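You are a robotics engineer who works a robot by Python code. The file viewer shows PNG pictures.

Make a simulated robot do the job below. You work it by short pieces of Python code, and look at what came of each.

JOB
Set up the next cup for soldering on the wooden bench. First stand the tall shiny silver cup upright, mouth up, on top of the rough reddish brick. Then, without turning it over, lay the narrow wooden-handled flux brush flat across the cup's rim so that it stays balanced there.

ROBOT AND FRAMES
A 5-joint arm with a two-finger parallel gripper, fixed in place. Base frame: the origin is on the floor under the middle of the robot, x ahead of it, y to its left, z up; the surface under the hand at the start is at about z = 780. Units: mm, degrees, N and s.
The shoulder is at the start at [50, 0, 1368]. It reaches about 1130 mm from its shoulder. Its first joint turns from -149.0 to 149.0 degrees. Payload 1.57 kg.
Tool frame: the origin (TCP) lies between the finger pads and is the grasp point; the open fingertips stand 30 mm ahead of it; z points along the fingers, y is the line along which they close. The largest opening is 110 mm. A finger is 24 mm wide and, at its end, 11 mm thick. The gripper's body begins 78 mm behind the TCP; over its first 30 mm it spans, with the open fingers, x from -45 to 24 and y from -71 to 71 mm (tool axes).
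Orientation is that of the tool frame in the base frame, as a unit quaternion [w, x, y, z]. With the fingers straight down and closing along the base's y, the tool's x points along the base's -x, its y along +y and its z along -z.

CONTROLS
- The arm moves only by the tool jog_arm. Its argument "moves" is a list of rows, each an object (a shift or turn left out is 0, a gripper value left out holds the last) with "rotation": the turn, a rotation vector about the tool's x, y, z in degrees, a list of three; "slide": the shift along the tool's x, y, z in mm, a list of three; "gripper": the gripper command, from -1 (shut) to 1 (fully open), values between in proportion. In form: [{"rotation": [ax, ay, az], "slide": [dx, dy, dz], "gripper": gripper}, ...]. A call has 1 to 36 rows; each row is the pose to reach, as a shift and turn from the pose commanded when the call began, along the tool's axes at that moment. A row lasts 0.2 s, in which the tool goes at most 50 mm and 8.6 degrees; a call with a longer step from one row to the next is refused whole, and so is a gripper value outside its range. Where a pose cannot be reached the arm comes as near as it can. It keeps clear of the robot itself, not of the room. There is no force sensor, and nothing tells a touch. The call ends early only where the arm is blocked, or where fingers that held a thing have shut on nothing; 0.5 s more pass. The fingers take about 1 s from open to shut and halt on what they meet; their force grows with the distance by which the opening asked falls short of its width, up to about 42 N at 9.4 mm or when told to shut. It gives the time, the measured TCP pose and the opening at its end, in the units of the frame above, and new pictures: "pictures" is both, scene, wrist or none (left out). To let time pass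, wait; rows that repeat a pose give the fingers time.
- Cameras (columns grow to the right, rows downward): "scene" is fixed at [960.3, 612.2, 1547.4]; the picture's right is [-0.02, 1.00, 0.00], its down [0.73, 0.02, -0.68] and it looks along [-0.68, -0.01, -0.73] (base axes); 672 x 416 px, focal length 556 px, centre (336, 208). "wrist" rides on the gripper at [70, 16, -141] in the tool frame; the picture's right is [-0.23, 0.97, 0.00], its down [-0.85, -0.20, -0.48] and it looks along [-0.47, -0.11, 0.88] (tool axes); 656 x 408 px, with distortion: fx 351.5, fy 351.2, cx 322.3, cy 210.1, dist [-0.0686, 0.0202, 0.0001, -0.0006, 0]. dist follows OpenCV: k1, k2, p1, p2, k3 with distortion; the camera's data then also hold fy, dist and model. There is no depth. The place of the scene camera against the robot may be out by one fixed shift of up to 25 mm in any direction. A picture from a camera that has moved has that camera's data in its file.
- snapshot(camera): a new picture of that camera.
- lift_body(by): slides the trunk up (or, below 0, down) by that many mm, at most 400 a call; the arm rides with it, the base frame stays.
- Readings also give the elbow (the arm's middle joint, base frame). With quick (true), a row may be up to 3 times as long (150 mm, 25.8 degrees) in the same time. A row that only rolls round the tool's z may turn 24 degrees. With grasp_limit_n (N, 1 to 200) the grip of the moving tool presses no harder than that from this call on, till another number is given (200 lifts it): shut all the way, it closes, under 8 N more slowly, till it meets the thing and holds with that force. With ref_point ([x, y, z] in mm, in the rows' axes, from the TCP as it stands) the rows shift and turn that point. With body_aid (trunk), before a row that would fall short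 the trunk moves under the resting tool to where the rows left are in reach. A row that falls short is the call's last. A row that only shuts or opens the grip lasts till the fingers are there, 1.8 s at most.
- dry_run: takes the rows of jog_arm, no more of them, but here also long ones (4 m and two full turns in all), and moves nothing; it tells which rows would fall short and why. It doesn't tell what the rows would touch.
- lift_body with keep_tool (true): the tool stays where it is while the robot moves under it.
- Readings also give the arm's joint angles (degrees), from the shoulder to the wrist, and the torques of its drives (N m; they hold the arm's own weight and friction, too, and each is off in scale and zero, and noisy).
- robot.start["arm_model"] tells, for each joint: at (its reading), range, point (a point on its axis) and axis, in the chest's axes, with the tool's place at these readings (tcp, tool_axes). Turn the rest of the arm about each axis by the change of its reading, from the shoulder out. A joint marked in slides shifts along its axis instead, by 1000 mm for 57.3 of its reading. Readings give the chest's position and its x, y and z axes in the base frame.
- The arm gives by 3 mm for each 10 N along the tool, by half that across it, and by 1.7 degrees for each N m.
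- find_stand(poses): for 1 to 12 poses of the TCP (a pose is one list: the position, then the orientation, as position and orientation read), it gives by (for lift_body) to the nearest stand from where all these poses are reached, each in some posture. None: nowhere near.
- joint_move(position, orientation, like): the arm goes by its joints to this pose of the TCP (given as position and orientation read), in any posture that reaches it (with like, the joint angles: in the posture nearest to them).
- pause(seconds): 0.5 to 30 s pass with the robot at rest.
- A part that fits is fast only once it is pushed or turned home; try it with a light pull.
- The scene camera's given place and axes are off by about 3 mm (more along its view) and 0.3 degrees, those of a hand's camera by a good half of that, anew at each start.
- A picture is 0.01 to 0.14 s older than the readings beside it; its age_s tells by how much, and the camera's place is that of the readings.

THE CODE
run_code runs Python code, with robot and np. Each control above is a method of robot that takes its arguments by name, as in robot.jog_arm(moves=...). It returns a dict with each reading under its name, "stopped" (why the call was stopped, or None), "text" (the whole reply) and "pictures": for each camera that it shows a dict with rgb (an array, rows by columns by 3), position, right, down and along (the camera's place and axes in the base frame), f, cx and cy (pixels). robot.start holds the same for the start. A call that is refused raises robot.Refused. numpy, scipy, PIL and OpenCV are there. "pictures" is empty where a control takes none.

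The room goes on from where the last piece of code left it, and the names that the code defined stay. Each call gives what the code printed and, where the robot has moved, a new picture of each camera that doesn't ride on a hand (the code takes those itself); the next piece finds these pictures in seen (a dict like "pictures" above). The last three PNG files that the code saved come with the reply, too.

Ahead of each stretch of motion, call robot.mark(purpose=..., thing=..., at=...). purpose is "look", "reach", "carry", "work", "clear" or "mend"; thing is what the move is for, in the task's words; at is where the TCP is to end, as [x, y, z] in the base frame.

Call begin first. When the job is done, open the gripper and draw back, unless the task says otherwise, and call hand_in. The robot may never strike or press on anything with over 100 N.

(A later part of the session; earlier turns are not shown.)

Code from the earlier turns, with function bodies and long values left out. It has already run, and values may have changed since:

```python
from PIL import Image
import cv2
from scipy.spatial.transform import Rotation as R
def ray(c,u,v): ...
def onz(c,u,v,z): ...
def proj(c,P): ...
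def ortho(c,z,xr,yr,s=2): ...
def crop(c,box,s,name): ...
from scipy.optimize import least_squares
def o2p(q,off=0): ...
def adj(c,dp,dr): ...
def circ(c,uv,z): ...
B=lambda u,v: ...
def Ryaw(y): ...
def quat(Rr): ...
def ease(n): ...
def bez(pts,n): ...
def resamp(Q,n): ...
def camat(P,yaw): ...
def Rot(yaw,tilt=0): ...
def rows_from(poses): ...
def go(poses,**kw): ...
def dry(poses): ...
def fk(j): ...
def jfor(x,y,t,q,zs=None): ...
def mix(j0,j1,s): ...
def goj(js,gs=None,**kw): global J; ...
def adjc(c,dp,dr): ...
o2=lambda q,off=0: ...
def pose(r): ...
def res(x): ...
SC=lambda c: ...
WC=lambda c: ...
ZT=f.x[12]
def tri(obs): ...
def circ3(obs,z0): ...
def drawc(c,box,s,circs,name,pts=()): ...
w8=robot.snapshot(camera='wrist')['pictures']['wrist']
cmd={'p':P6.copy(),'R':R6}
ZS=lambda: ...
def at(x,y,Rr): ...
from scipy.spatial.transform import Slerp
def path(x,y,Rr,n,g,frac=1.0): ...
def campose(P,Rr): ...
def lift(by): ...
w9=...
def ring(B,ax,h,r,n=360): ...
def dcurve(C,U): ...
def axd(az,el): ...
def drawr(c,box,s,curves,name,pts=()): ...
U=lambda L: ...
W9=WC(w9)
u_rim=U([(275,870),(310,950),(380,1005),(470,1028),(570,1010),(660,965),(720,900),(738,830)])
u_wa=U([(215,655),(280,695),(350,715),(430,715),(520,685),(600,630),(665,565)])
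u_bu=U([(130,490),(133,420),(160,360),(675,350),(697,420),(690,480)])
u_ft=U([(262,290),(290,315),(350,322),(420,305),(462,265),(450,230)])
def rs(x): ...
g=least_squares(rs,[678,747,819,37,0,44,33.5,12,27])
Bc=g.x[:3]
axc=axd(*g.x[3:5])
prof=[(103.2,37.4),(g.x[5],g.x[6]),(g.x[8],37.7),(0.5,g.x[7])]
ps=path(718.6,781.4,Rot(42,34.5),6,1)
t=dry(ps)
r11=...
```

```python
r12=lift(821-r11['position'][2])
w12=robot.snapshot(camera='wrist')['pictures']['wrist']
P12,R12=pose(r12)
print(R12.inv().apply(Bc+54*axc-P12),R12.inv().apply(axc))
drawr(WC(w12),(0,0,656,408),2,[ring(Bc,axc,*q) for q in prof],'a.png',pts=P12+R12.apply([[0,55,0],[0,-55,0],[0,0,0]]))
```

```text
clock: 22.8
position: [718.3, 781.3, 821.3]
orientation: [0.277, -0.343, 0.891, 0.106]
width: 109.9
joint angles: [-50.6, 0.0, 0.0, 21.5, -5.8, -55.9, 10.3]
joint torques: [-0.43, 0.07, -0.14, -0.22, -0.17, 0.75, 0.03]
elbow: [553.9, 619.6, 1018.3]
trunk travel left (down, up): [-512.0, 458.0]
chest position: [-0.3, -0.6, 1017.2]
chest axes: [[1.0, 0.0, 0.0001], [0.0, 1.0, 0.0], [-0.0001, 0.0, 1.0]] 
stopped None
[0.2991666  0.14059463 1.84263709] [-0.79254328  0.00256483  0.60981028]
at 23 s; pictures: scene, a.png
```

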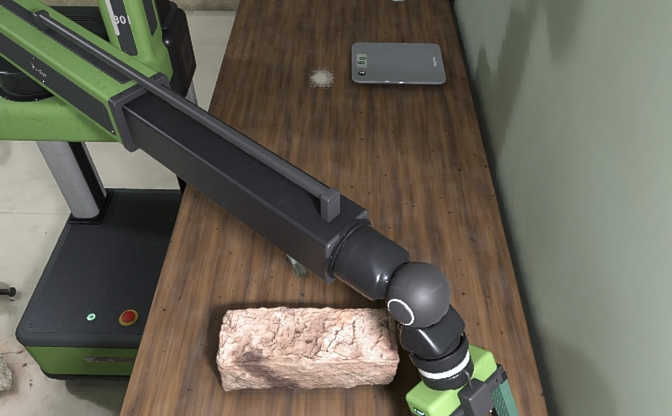

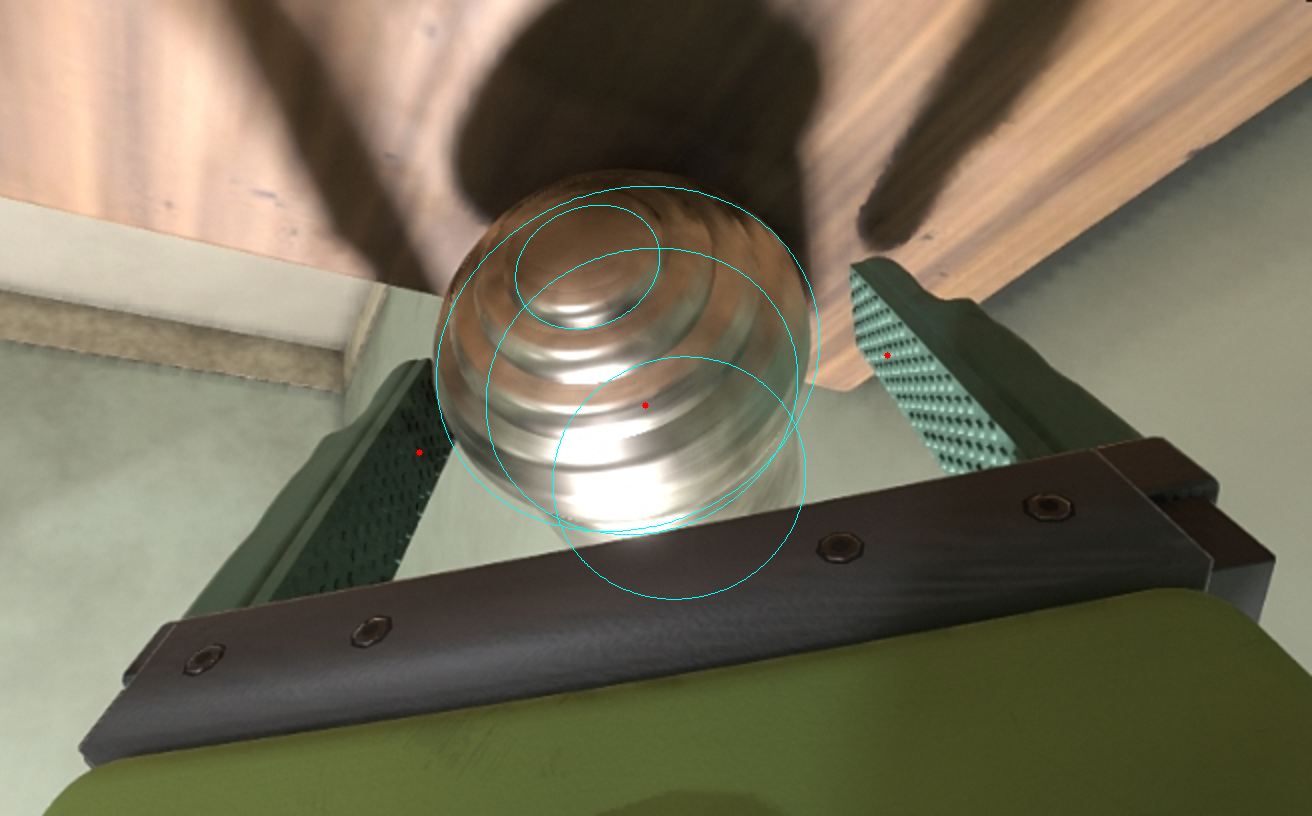

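```python
G=lambda w: 2*w/110-1
hold=lambda gs:[(cmd['p'],cmd['R'],g) for g in gs]
r13=go(hold([G(92),G(80),G(72),G(64),-1]),pictures='wrist')
drawr(WC(r13['pictures']['wrist']),(0,0,656,408),2,[ring(Bc,axc,*q) for q in prof],'a.png')
```

```text
clock: 24.6
position: [717.8, 780.9, 821.4]
orientation: [0.277, -0.343, 0.891, 0.106]
width: 71.2
joint angles: [-50.6, 0.0, 0.0, 21.4, -5.8, -55.9, 10.3]
joint torques: [-0.34, 0.06, -0.13, -0.3, -0.23, 0.24, 0.02]
elbow: [553.6, 615.1, 1014.6]
joints allow a turn about the tool's z of: [160.0, -180.0]
trunk travel left (down, up): [-512.0, 458.0]
chest position: [-0.4, -0.6, 1017.2]
chest axes: [[1.0, 0.0, 0.0002], [0.0, 1.0, 0.0], [-0.0002, 0.0, 1.0]]
stopped None
at 25 s; pictures: scene, a.png
```

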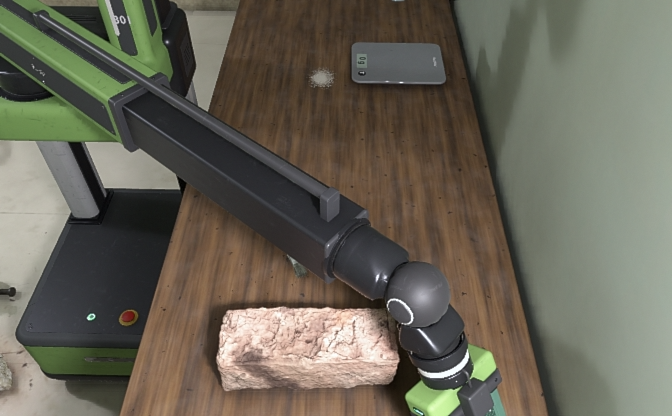

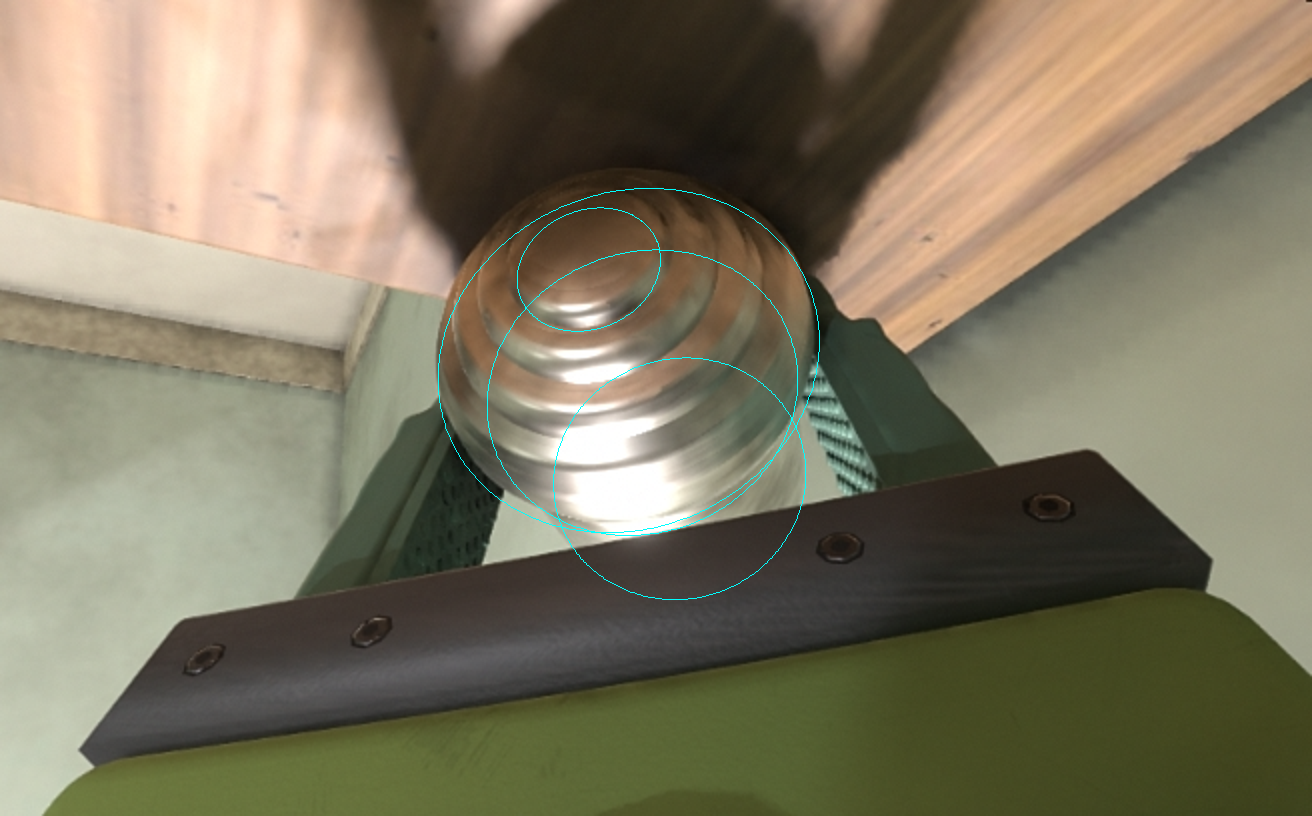

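```python
for (x,y,yaw) in [(400,720,15),(410,735,20),(420,740,10),(400,740,25),(380,740,42)]:
  for t2 in (-20,-25,-30,-35):
    ps=[(at(x,y,Rot(yaw,t)),Rot(yaw,t),-1) for t in np.linspace(34.5,t2,12)]
    print(x,y,yaw,t2,dry(ps)[:200])
```

```text
400 720 15 -20 every row is in reach
400 720 15 -25 every row is in reach
400 720 15 -30 every row is in reach
400 720 15 -35 every row is in reach
410 735 20 -20 every row is in reach
410 735 20 -25 every row is in reach
410 735 20 -30 would fall short: row 12 (row 12: joint 2 at its end (1 is at the shoulder); short by 7.0 mm and 3.0 degrees; no clear posture reaches the last pose from here; with body_aid the robot looks for a plac
410 735 20 -35 would fall short: row 11, 12 (row 11: joint 2 at its end (1 is at the shoulder); short by 5.0 mm and 2.0 degrees; no clear posture reaches the last pose from here; with body_aid the robot looks for a 
420 740 10 -20 every row is in reach
420 740 10 -25 every row is in reach
420 740 10 -30 would fall short: row 12 (row 12: joint 2 at its end (1 is at the shoulder); short by 5.0 mm and 2.0 degrees; no clear posture reaches the last pose from here; with body_aid the robot looks for a plac
420 740 10 -35 would fall short: row 11, 12 (row 11: joint 2 at its end (1 is at the shoulder); short by 3.0 mm and 1.0 degrees; no clear posture reaches the last pose from here; with body_aid the robot looks for a 
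400 740 25 -20 every row is in reach
400 740 25 -25 every row is in reach
400 740 25 -30 would fall short: row 12 (row 12: joint 2 at its end (1 is at the shoulder); short by 11.0 mm and 5.0 degrees; no clear posture reaches the last pose from here; with body_aid the robot looks for a pla
400 740 25 -35 would fall short: row 11, 12 (row 11: joint 2 at its end (1 is at the shoulder); short by 8.0 mm and 4.0 degrees; no clear posture reaches the last pose from here; with body_aid the robot looks for a 
380 740 42 -20 every row is in reach
380 740 42 -25 would fall short: row 12 (row 12: joint 2 at its end (1 is at the shoulder); short by 3.0 mm and 1.0 degrees; no clear posture reaches the last pose from here; with body_aid the robot looks for a plac
380 740 42 -30 would fall short: row 12 (row 12: joint 2 at its end (1 is at the shoulder); short by 13.0 mm and 6.0 degrees; no clear posture reaches the last pose from here; with body_aid the robot looks for a pla
380 740 42 -35 would fall short: row 11, 12 (row 11: joint 2 at its end (1 is at the shoulder); short by 10.0 mm and 5.0 degrees; no clear posture reaches the last pose from here; with body_aid the robot looks for a
at 25 s; pictures: scene
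```

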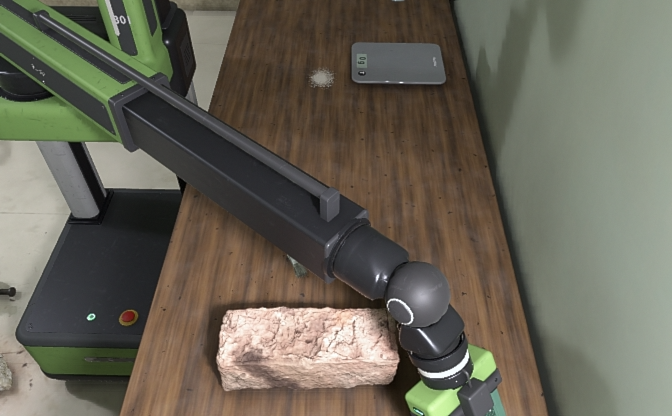

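```python
def cpath(ctrl,Rr,n,g):
    Q=bez([list(cmd['p'][:2])+[0]]+[list(c)+[0] for c in ctrl],n); sl=Slerp([0,1],R.concatenate([cmd['R'],Rr]))
    return [(at(q[0],q[1],sl(e)),sl(e),g) for q,e in zip(Q,ease(n))]
robot.mark(purpose='mend',thing='tall shiny silver cup',at=[400,720,821])
r14=lift(20)
w14=robot.snapshot(camera='wrist')['pictures']['wrist']
ims=[w14['rgb']]
if 68<r14['width']<74:
    ps=cpath([(520,800),(400,720)],Rot(15,36),16,-1)
    t=dry(ps); print(t)
    if 'every row' in t:
        r15=go(ps,pictures='wrist'); print(cmd['p'],quat(cmd['R'])); ims.append(r15['pictures']['wrist']['rgb'])
Image.fromarray(np.vstack(ims)).resize((984,612*len(ims))).save('a.png')
```

```text
clock: 25.5
position: [717.1, 781.8, 840.9]
orientation: [0.277, -0.343, 0.891, 0.106]
width: 71.2
joint angles: [-50.6, 0.0, 0.0, 21.4, -5.8, -55.9, 10.3]
joint torques: [-0.39, 0.06, -0.14, -0.39, -0.16, 0.91, 0.01]
elbow: [553.9, 614.5, 1039.5]
trunk travel left (down, up): [-532.0, 438.0]
chest position: [0.2, 0.6, 1037.7]
chest axes: [[1.0, 0.0, 0.0], [0.0, 1.0, -0.0002], [0.0, 0.0002, 1.0]] 
stopped None
every row is in reach
clock: 29.5
position: [399.8, 718.2, 845.0]
orientation: [0.305, -0.126, 0.943, 0.041]
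width: 71.2
joint angles: [-72.5, 0.0, 0.0, 11.2, -31.3, -71.4, 62.4]
joint torques: [0.23, 0.04, -0.14, 0.06, -0.83, 0.43, 0.0]
elbow: [234.4, 585.4, 1038.3]
joints allow a turn about the tool's z of: [110.0, -230.0]
trunk travel left (down, up): [-532.0, 438.0]
chest position: [0.1, 0.6, 1037.7]
chest axes: [[1.0, 0.0, 0.0001], [0.0, 1.0, -0.0002], [-0.0001, 0.0002, 1.0]]
stopped None
[400.         720.         844.19130609] [np.float64(0.3063733111502214), np.float64(-0.12413778565807379), np.float64(0.9429200959569076), np.float64(0.04033481160704698)]
at 30 s; pictures: scene, a.png
```

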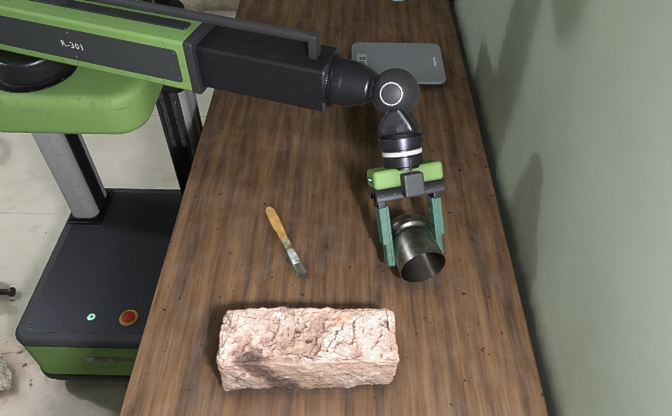

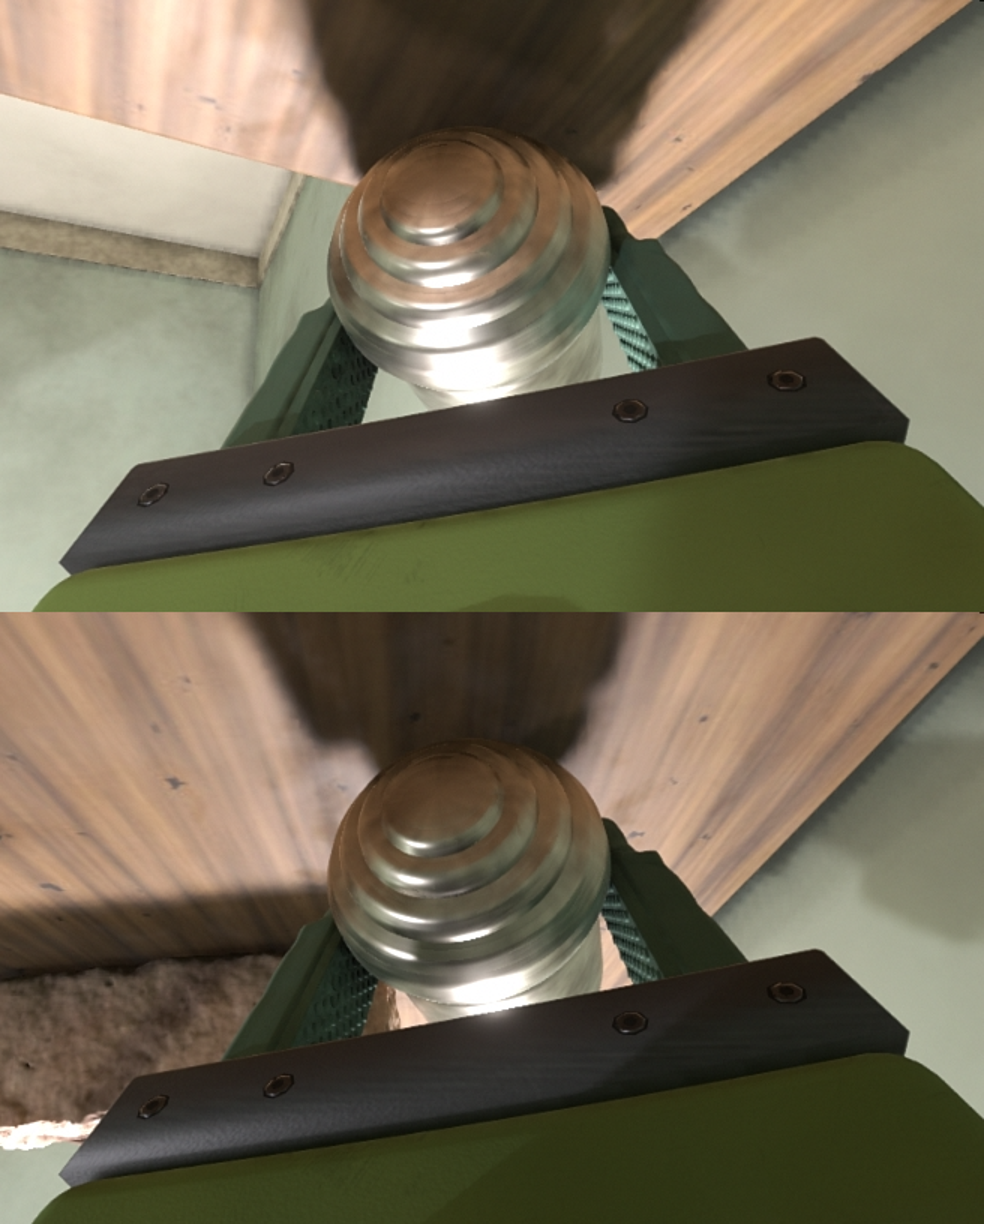

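```python
r16=lift(821.2-r15['position'][2])
r17=go(hold([G(68),G(76),G(84),G(94)]),pictures='both')
w17=robot.snapshot(camera='wrist')['pictures']['wrist']; s17=robot.snapshot(camera='scene')['pictures']['scene']
crop(w17,(0,0,656,408),2,'a.png'); crop(s17,(360,190,480,310),8,'b.png')
```

```text
clock: 30.5
position: [400.1, 718.8, 823.0]
orientation: [0.306, -0.126, 0.943, 0.043]
width: 71.2
joint angles: [-72.5, 0.0, 0.0, 11.2, -31.3, -71.4, 62.5]
joint torques: [-0.1, 0.06, -0.15, -0.91, 0.78, -0.53, -0.08]
elbow: [235.1, 589.7, 1015.5]
trunk travel left (down, up): [-509.0, 461.0]
chest position: [-1.0, -1.2, 1013.9]
chest axes: [[1.0, 0.0, 0.0005], [0.0, 1.0, 0.0006], [-0.0005, -0.0006, 1.0]] 
stopped None
clock: 31.6
position: [398.0, 720.0, 821.1]
orientation: [0.304, -0.127, 0.943, 0.042]
width: 93.8
joint angles: [-72.5, 0.0, 0.0, 11.2, -31.1, -71.4, 62.4]
joint torques: [0.48, 0.05, -0.13, 0.11, -0.58, 0.31, -0.05]
elbow: [235.1, 589.7, 1015.5]
joints allow a turn about the tool's z of: [110.0, -230.0]
trunk travel left (down, up): [-509.0, 461.0]
chest position: [-1.2, 0.7, 1014.7]
chest axes: [[1.0, 0.0, 0.0002], [0.0, 1.0, -0.0001], [-0.0002, 0.0001, 1.0]]
stopped None
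at 32 s; pictures: scene, a.png, b.png
```

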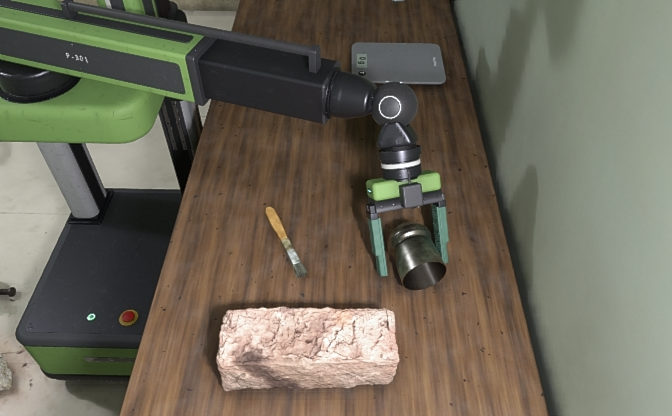

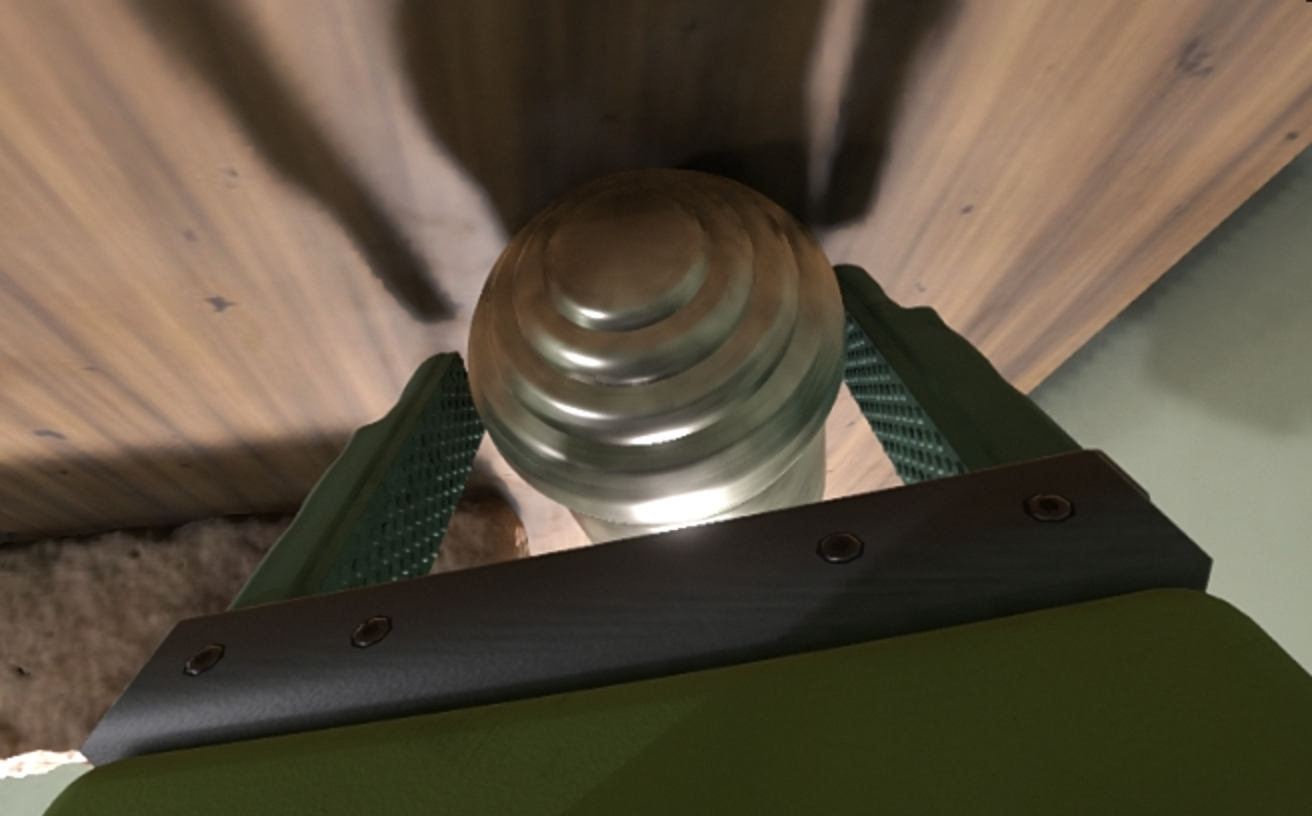

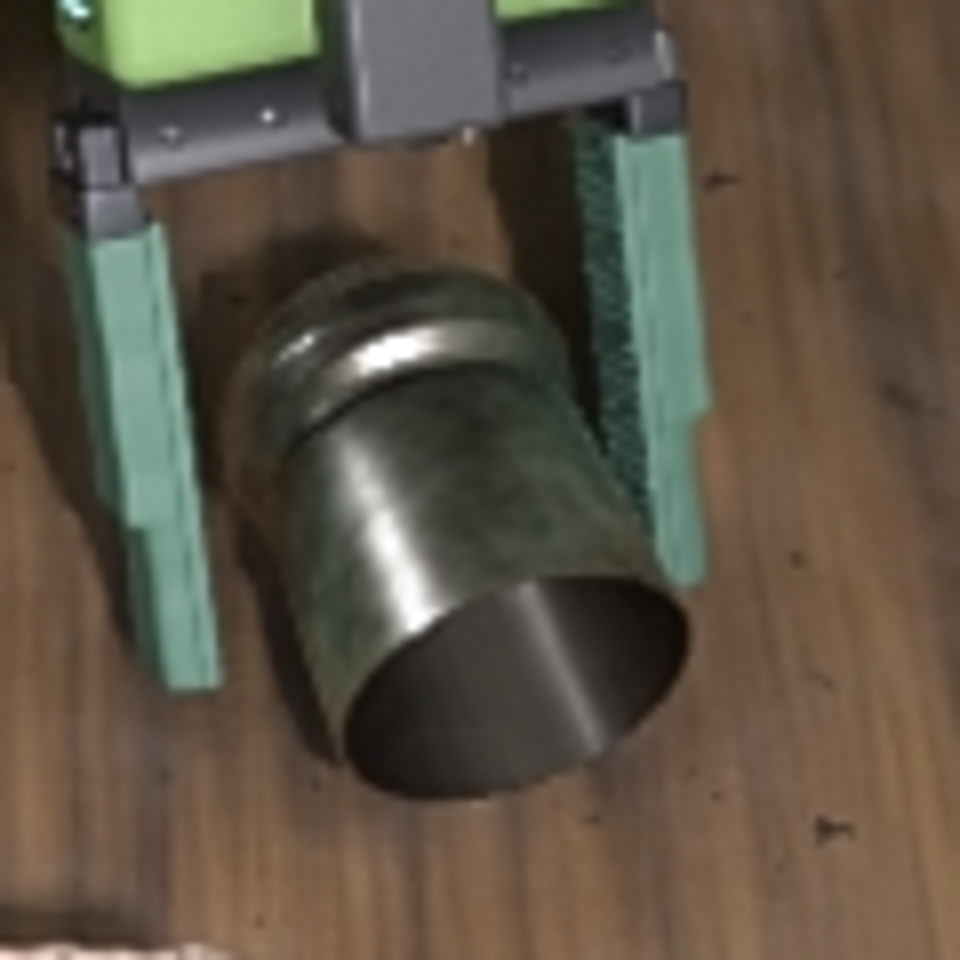

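```python
w18=robot.snapshot(camera='wrist')['pictures']['wrist']; s18=robot.snapshot(camera='scene')['pictures']['scene']
print(np.abs(w18['rgb'].astype(int)-w17['rgb'])[80:270,220:430].mean())
S18=SC(s18);W18=WC(w18)
Us=lambda L:np.array(L)/8+[360,190]-.5
s_rim=Us([(343,740),(360,690),(420,630),(500,590),(600,574),(665,592),(690,635),(670,695),(600,755),(520,790),(430,800),(365,780)])
s_wa=Us([(295,445),(340,405),(400,375),(470,362),(520,368)])
Uw=lambda L:np.array(L)/2-.5
w_bu=Uw([(468,350),(475,400),(510,462),(560,503),(845,320),(838,385),(810,440),(825,255)])
w_ft=Uw([(548,275),(565,305),(600,318),(650,308),(690,275),(698,240)])
def rs(x):
    B=x[:3];ax=axd(x[3],x[4]); o=x[9:12]
    return np.concatenate([dcurve(proj(S18,ring(B+o,ax,103.2,37.4)),s_rim)*2,dcurve(proj(S18,ring(B+o,ax,x[5],x[6])),s_wa),dcurve(proj(W18,ring(B,ax,x[8],37.5)),w_bu),dcurve(proj(W18,ring(B,ax,0.5,x[7])),w_ft)/2,[(B[2]+27*ax[2]-ZT-37.7)/2,x[4]/1,(x[8]-28)/3],o/1.5])
g=least_squares(rs,[345,712,819,15,0,44,33.5,12,27,0,0,0]); print(g.x.round(1),g.fun.round(1))
Bc=g.x[:3];axc=axd(*g.x[3:5])
prof=[(103.2,37.4),(g.x[5],g.x[6]),(g.x[8],37.5),(0.5,g.x[7])]
drawr(S18,(360,190,480,310),8,[ring(Bc,axc,*q) for q in prof],'a.png')
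drawr(W18,(0,0,656,408),2,[ring(Bc,axc,*q) for q in prof],'b.png')
print((Bc+54*axc).round(1), cmd['p'], ZS())
```

```text
12.732197159565581
[347.3 710.8 820.5  15.5  -1.5  43.6  30.9  12.8  27.2  -0.2  -1.6  -0.8] [-1.1 -0.7  0.2  0.5  0.  -1.  -1.8 -0.4  0.2  0.5 -0.2 -0.9  0.1  0.
  0.  -0.1 -0.  -1.2  0.8  1.5 -0.8  0.8  0.2 -1.  -0.6  0.2 -0.5 -0.4
  0.2  0.   0.5  0.6 -1.5 -0.3 -0.2 -1.1 -0.5]
[399.3 725.2 819.1] [400.         720.         820.39130609] 1012.937350747015
at 32 s; pictures: a.png, b.png
```

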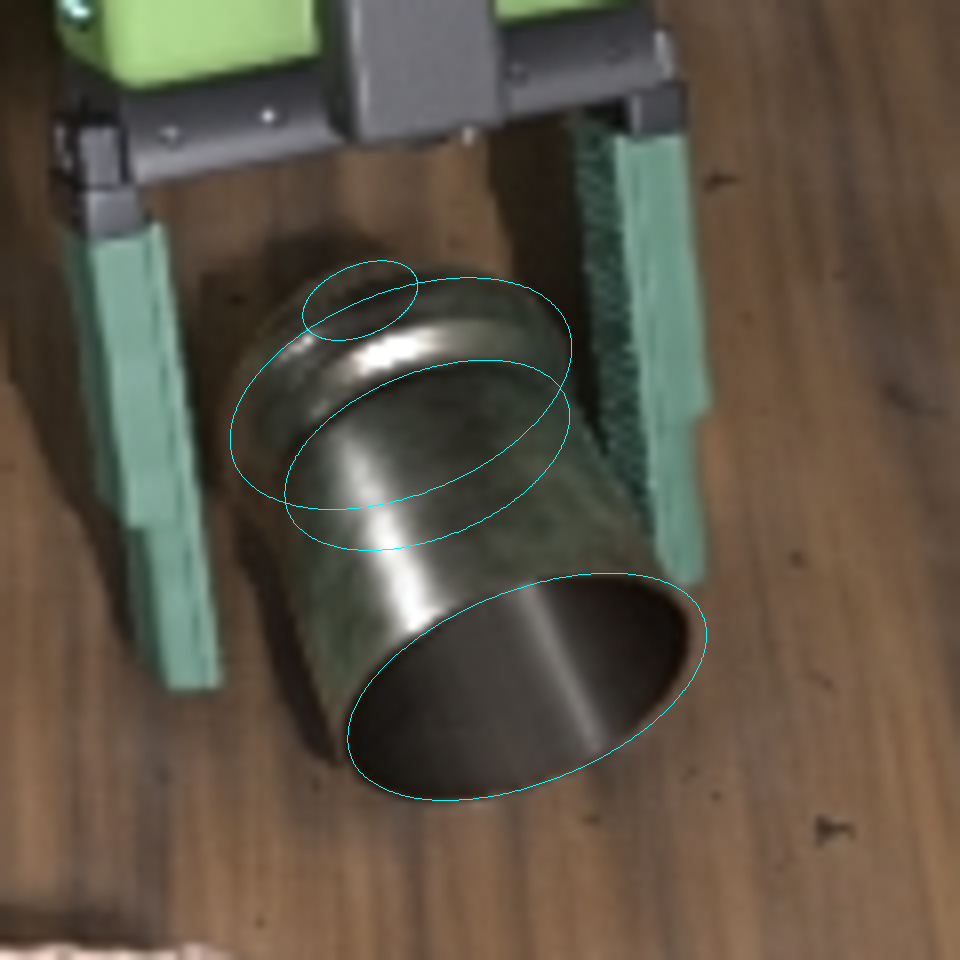

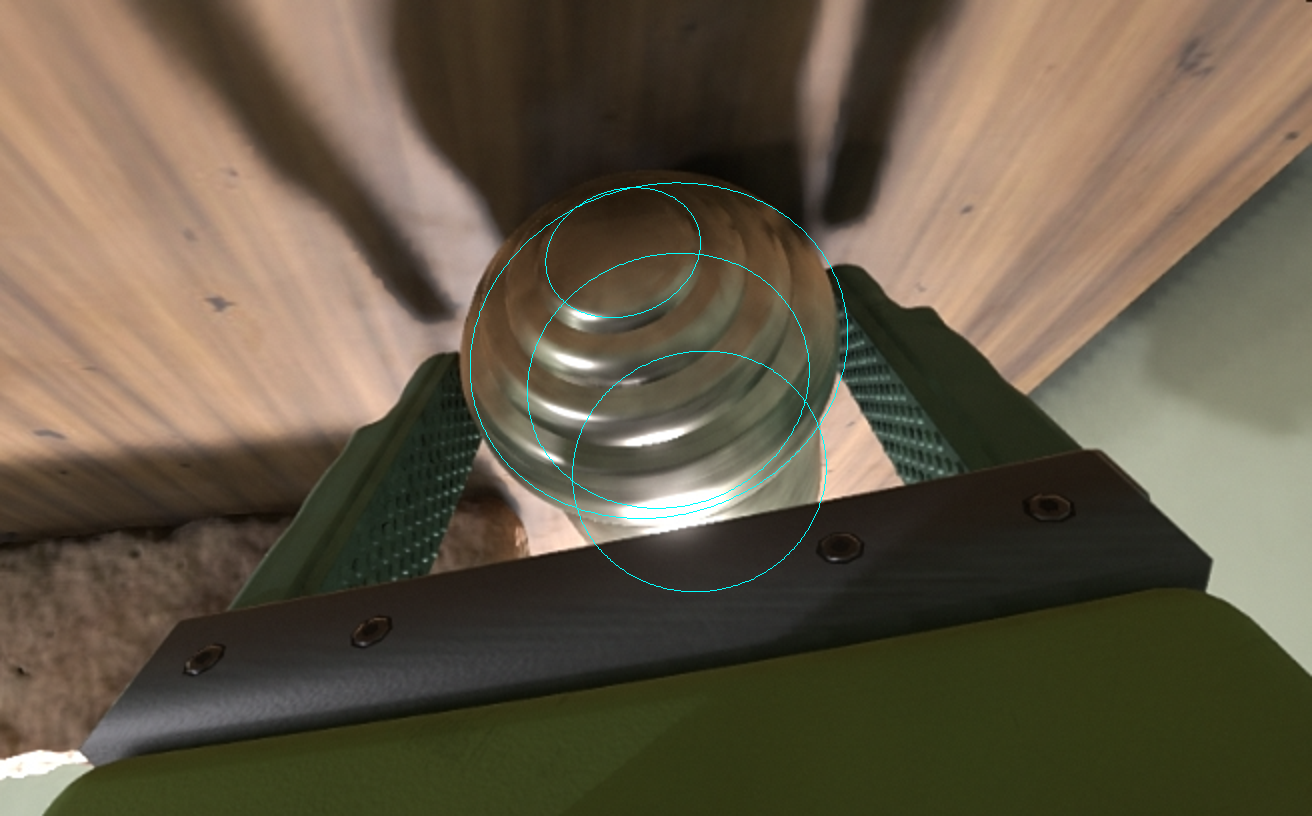

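```python
robot.mark(purpose='mend',thing='tall shiny silver cup',at=[400,723,820])
t=dry(path(400,723,Rot(15,-30),13,G(102))); print(t)
if 'every row' in t:
    r19=lift(48)
    r20=go(path(400,723,Rot(15,-30),13,G(102)),pictures='both'); print(cmd['p'],quat(cmd['R']))
    w20=robot.snapshot(camera='wrist')['pictures']['wrist']
    drawr(WC(w20),(0,0,656,408),2,[ring(Bc,axc,*q) for q in prof],'a.png'); crop(w20,(210,30,420,270),5,'b.png')
```

```text
every row is in reach
clock: 33.2
position: [399.2, 719.3, 868.8]
orientation: [0.304, -0.127, 0.943, 0.042]
width: 93.8
joint angles: [-72.5, 0.0, 0.0, 11.1, -31.1, -71.4, 62.4]
joint torques: [0.23, 0.06, -0.13, 0.11, -0.72, 0.37, 0.01]
elbow: [236.7, 586.7, 1061.9]
trunk travel left (down, up): [-557.0, 413.0]
chest position: [0.6, 0.1, 1060.9]
chest axes: [[1.0, 0.0, 0.0002], [0.0, 1.0, -0.0001], [-0.0002, 0.0001, 1.0]] 
stopped None
clock: 36.3
position: [398.9, 722.3, 854.9]
orientation: [-0.257, -0.127, 0.957, -0.035]
width: 101.8
joint angles: [-58.4, 0.0, 0.0, 20.9, 21.5, -111.4, 47.4]
joint torques: [0.48, 0.04, -0.13, -0.07, 0.56, -0.49, 0.04]
elbow: [459.0, 667.9, 1060.3]
joints allow a turn about the tool's z of: [120.0, -30.0]
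trunk travel left (down, up): [-557.0, 413.0]
chest position: [0.7, 0.1, 1060.8]
chest axes: [[1.0, 0.0, 0.0001], [0.0, 1.0, -0.0001], [-0.0001, 0.0001, 1.0]]
stopped None
[400.         723.         854.82330465] [np.float64(-0.25660481229257065), np.float64(-0.12607862007251908), np.float64(0.9576621969425486), np.float64(-0.03378266443126182)]
at 36 s; pictures: scene, a.png, b.png
```

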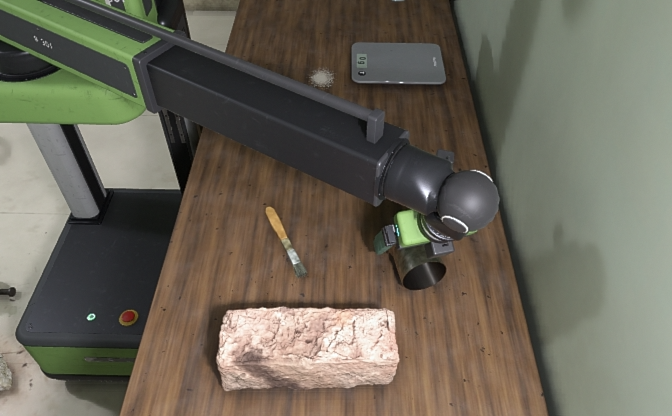

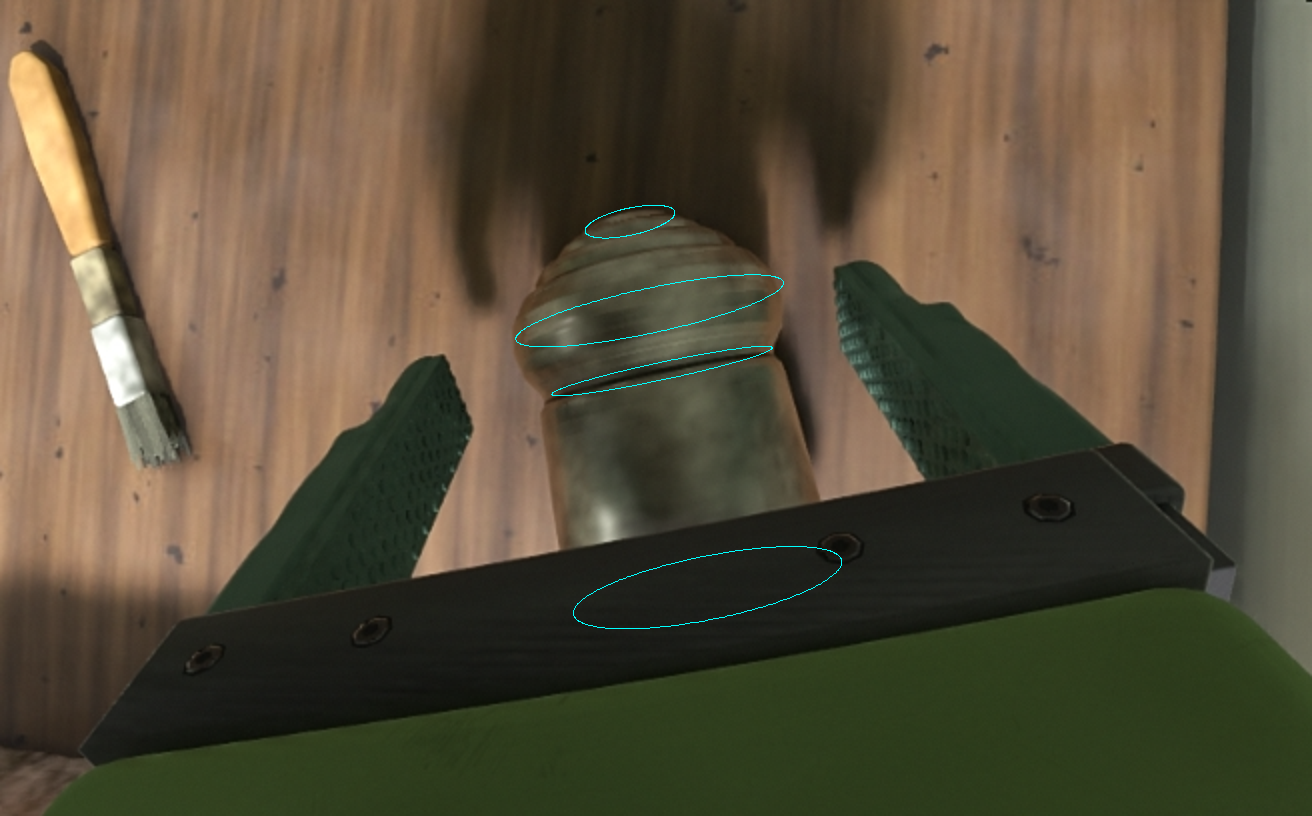

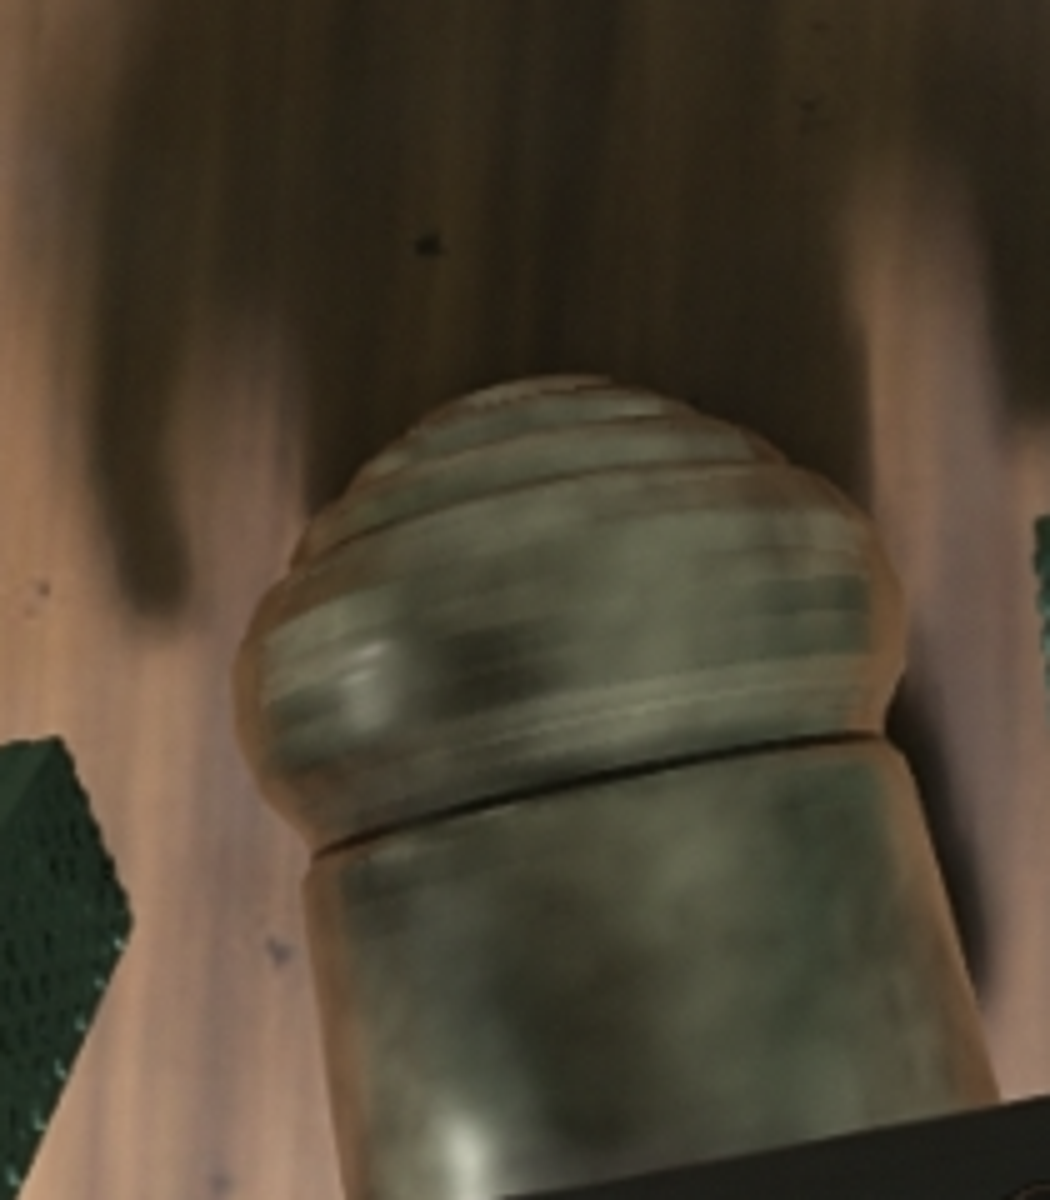

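```python
r21=lift(820-r20['position'][2])
r22=go(hold([G(88),G(78),G(71),G(64),-1]),pictures='both')
w22=robot.snapshot(camera='wrist')['pictures']['wrist']
drawr(WC(w22),(0,0,656,408),2,[ring(Bc,axc,*q) for q in prof],'a.png')
```

```text
clock: 37.3
position: [398.3, 722.4, 821.1]
orientation: [-0.257, -0.127, 0.957, -0.035]
width: 101.8
joint angles: [-58.4, 0.0, 0.0, 20.9, 21.5, -111.4, 47.4]
joint torques: [0.33, 0.06, -0.14, 0.19, 0.49, -0.38, 0.0]
elbow: [461.0, 667.9, 1029.5]
trunk travel left (down, up): [-522.0, 448.0]
chest position: [0.7, 0.9, 1026.3]
chest axes: [[1.0, 0.0, 0.0001], [0.0, 1.0, 0.0], [-0.0001, 0.0, 1.0]] 
stopped None
clock: 38.6
position: [398.0, 722.6, 821.0]
orientation: [-0.256, -0.127, 0.958, -0.036]
width: 71.8
joint angles: [-58.4, 0.0, 0.0, 20.9, 21.5, -111.3, 47.5]
joint torques: [-0.48, 0.06, -0.13, -0.08, 0.45, -0.41, -0.01]
elbow: [461.0, 667.9, 1029.5]
joints allow a turn about the tool's z of: [120.0, -30.0]
trunk travel left (down, up): [-522.0, 448.0]
chest position: [0.7, 0.9, 1026.4]
chest axes: [[1.0, 0.0, 0.0001], [0.0, 1.0, 0.0], [-0.0001, 0.0, 1.0]]
stopped None
at 39 s; pictures: scene, a.png
```

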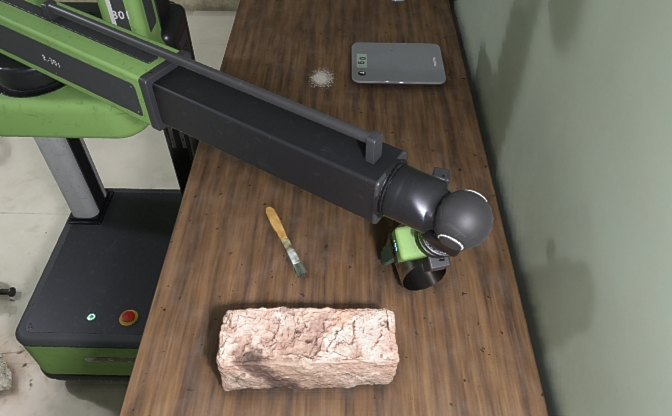

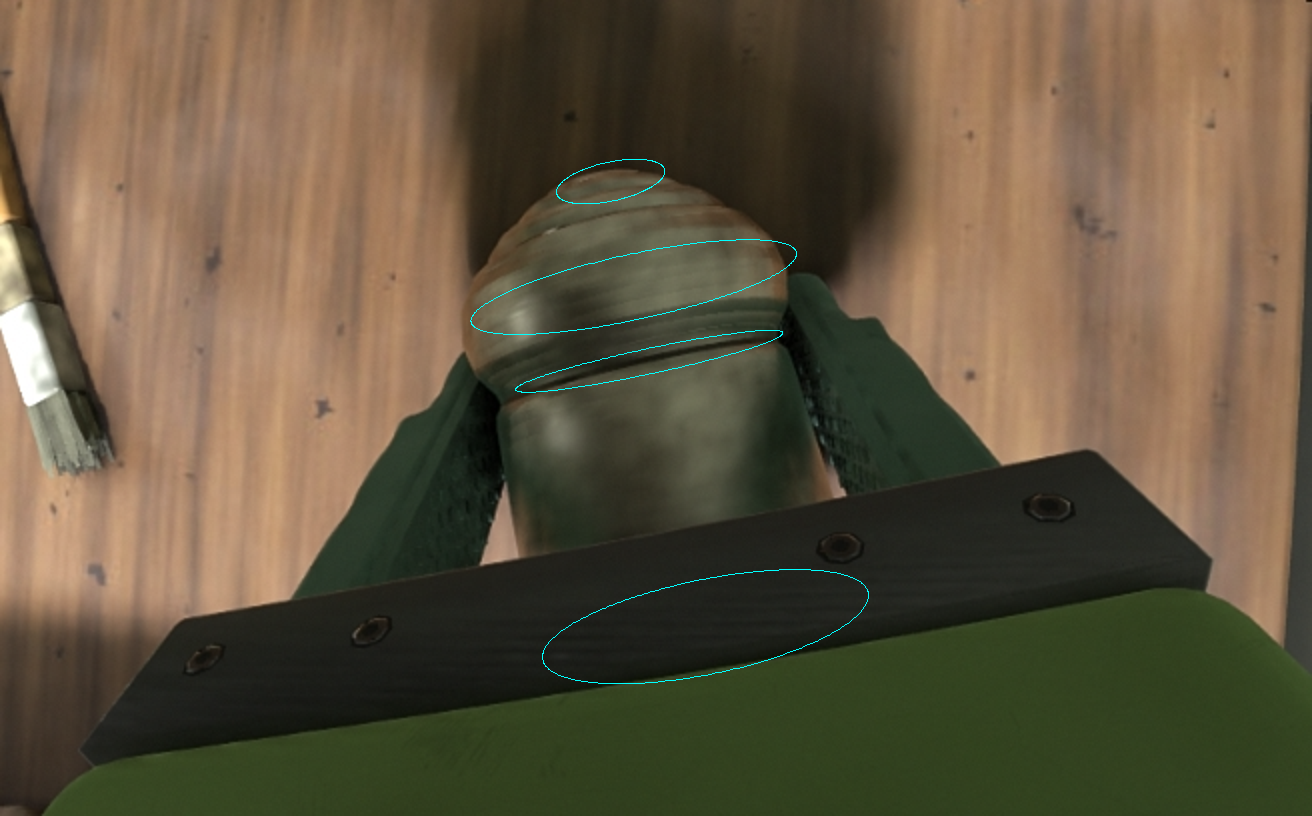

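```python
P22,R22=pose(r22)
axT=R22.inv().apply(axd(15.3,-0.5)); BT=R22.inv().apply(np.array([0,0,-1.5]))-50.5*axT
print(axT,BT)
cupT=np.vstack([ring(BT,axT,h,r,24) for h,r in [(0,12.5),(12,28),(28,37.6),(45,33),(103.2,37.4)]])
handT=np.array([[x,y,z] for x in(-12,12) for y in(-52,52) for z in(30,-20)]+[[x,y,-78] for x in(-45,24) for y in(-71,71)]+[[95,y,z] for y in(-5,37) for z in(-130,-175)])
def clear(ps,pts,dz=0):
    out=[]
    for P,Rr,_ in ps:
        Q=P+[0,0,dz]+Rr.apply(pts); d=np.linalg.norm(np.maximum(np.maximum([535,437,700]-Q,Q-[628,684,867]),0),axis=1)
        out.append((round(Q[:,2].min()-ZT),round(d.min())))
    return out
def path2(ctrl,yaw0,yaw1,t0,t1,n,g,rot=(0,1),pos=(0,1)):
    Q=bez([list(cmd['p'][:2])+[0]]+[list(c)+[0] for c in ctrl],None); L=np.r_[0,np.cumsum(np.linalg.norm(np.diff(Q,axis=0),axis=1))]; out=[]
    sm=lambda t,w:(lambda u:u*u*(3-2*u))(np.clip((t-w[0])/(w[1]-w[0]),0,1))
    for i in range(1,n+1):
        e=sm(i/n,rot); ep=sm(i/n,pos)*L[-1]; Rr=Rot(yaw0+(yaw1-yaw0)*e,t0+(t1-t0)*e)
        out.append((at(np.interp(ep,L,Q[:,0]),np.interp(ep,L,Q[:,1]),Rr),Rr,g(i/n) if callable(g) else g))
    return out
mk=lambda: path2([(440,590),(581.5,543.5)],15,25.5,-30,60.5,22,-1,rot=(0,.85),pos=(0.1,1))
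ps=mk(); print(clear(ps,cupT,70)); print(clear(ps,handT,70)); print(dry(ps))
```

```text
[-0.87075642  0.00241462 -0.49170868] [43.22428223 -0.11601461 26.13093753]
[(68, 77), (63, 77), (56, 76), (48, 73), (41, 68), (35, 63), (32, 56), (32, 49), (35, 42), (43, 39), (53, 47), (66, 42), (82, 28), (98, 28), (114, 33), (128, 42), (139, 53), (146, 60), (147, 61), (147, 61), (147, 61), (147, 61)]
[(76, 79), (71, 79), (65, 79), (58, 79), (52, 80), (48, 83), (47, 87), (47, 83), (51, 71), (59, 57), (71, 41), (86, 28), (103, 30), (121, 35), (138, 52), (153, 67), (165, 78), (171, 85), (173, 87), (173, 87), (173, 87), (173, 87)]
every row is in reach
at 39 s; pictures: scene
```

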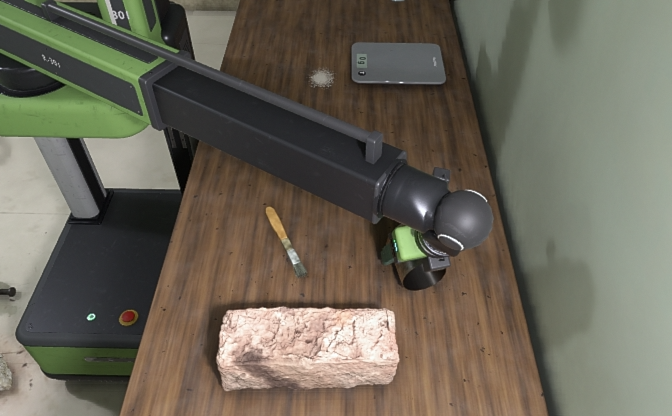

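```python
mk=lambda: path2([(440,600),(581,557)],15,25.5,-30,60.5,22,-1,rot=(0,.85),pos=(0.1,1))
ps=mk(); print(min(c[1] for c in clear(ps,cupT,70)),min(c[1] for c in clear(ps,handT,70))); t=dry(ps); print(t)
if 'every row' in t:
    robot.mark(purpose='carry',thing='tall shiny silver cup',at=[581,557,913])
    r23=lift(70)
    if 68<r23['width']<74:
        r24=go(mk(),pictures='both'); print(cmd['p'],quat(cmd['R']))
        w24=robot.snapshot(camera='wrist')['pictures']['wrist']; s24=robot.snapshot(camera='scene')['pictures']['scene']
        crop(w24,(0,0,656,408),2,'a.png'); crop(s24,(230,215,360,355),8,'b.png')
```

```text
27 27
every row is in reach
clock: 40.0
position: [399.5, 724.0, 889.7]
orientation: [-0.256, -0.127, 0.958, -0.036]
width: 71.8
joint angles: [-58.4, 0.0, 0.0, 20.9, 21.5, -111.3, 47.4]
joint torques: [-0.49, 0.06, -0.11, -0.34, 0.57, -0.57, 0.0]
elbow: [464.0, 668.3, 1096.8]
trunk travel left (down, up): [-592.0, 378.0]
chest position: [0.1, 0.3, 1096.9]
chest axes: [[1.0, 0.0, 0.0], [0.0, 1.0, -0.0002], [0.0, 0.0002, 1.0]] 
stopped None
clock: 44.8
position: [581.4, 556.8, 978.9]
orientation: [0.49, -0.192, 0.843, 0.114]
width: 71.8
joint angles: [-53.5, 0.0, 0.0, 3.4, -39.3, -39.6, 47.0]
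joint torques: [0.43, 0.04, -0.15, 0.19, -0.63, 0.98, -0.04]
elbow: [335.1, 388.3, 1098.8]
joints allow a turn about the tool's z of: [120.0, -220.0]
trunk travel left (down, up): [-592.0, 378.0]
chest position: [0.1, 0.2, 1096.9]
chest axes: [[1.0, 0.0, 0.0], [0.0, 1.0, -0.0001], [0.0, 0.0001, 1.0]]
stopped None
[581.         557.         978.84054344] [np.float64(0.49135207978338585), np.float64(-0.1906462802791127), np.float64(0.8425353261836988), np.float64(0.11118162456452824)]
at 45 s; pictures: scene, a.png, b.png
```

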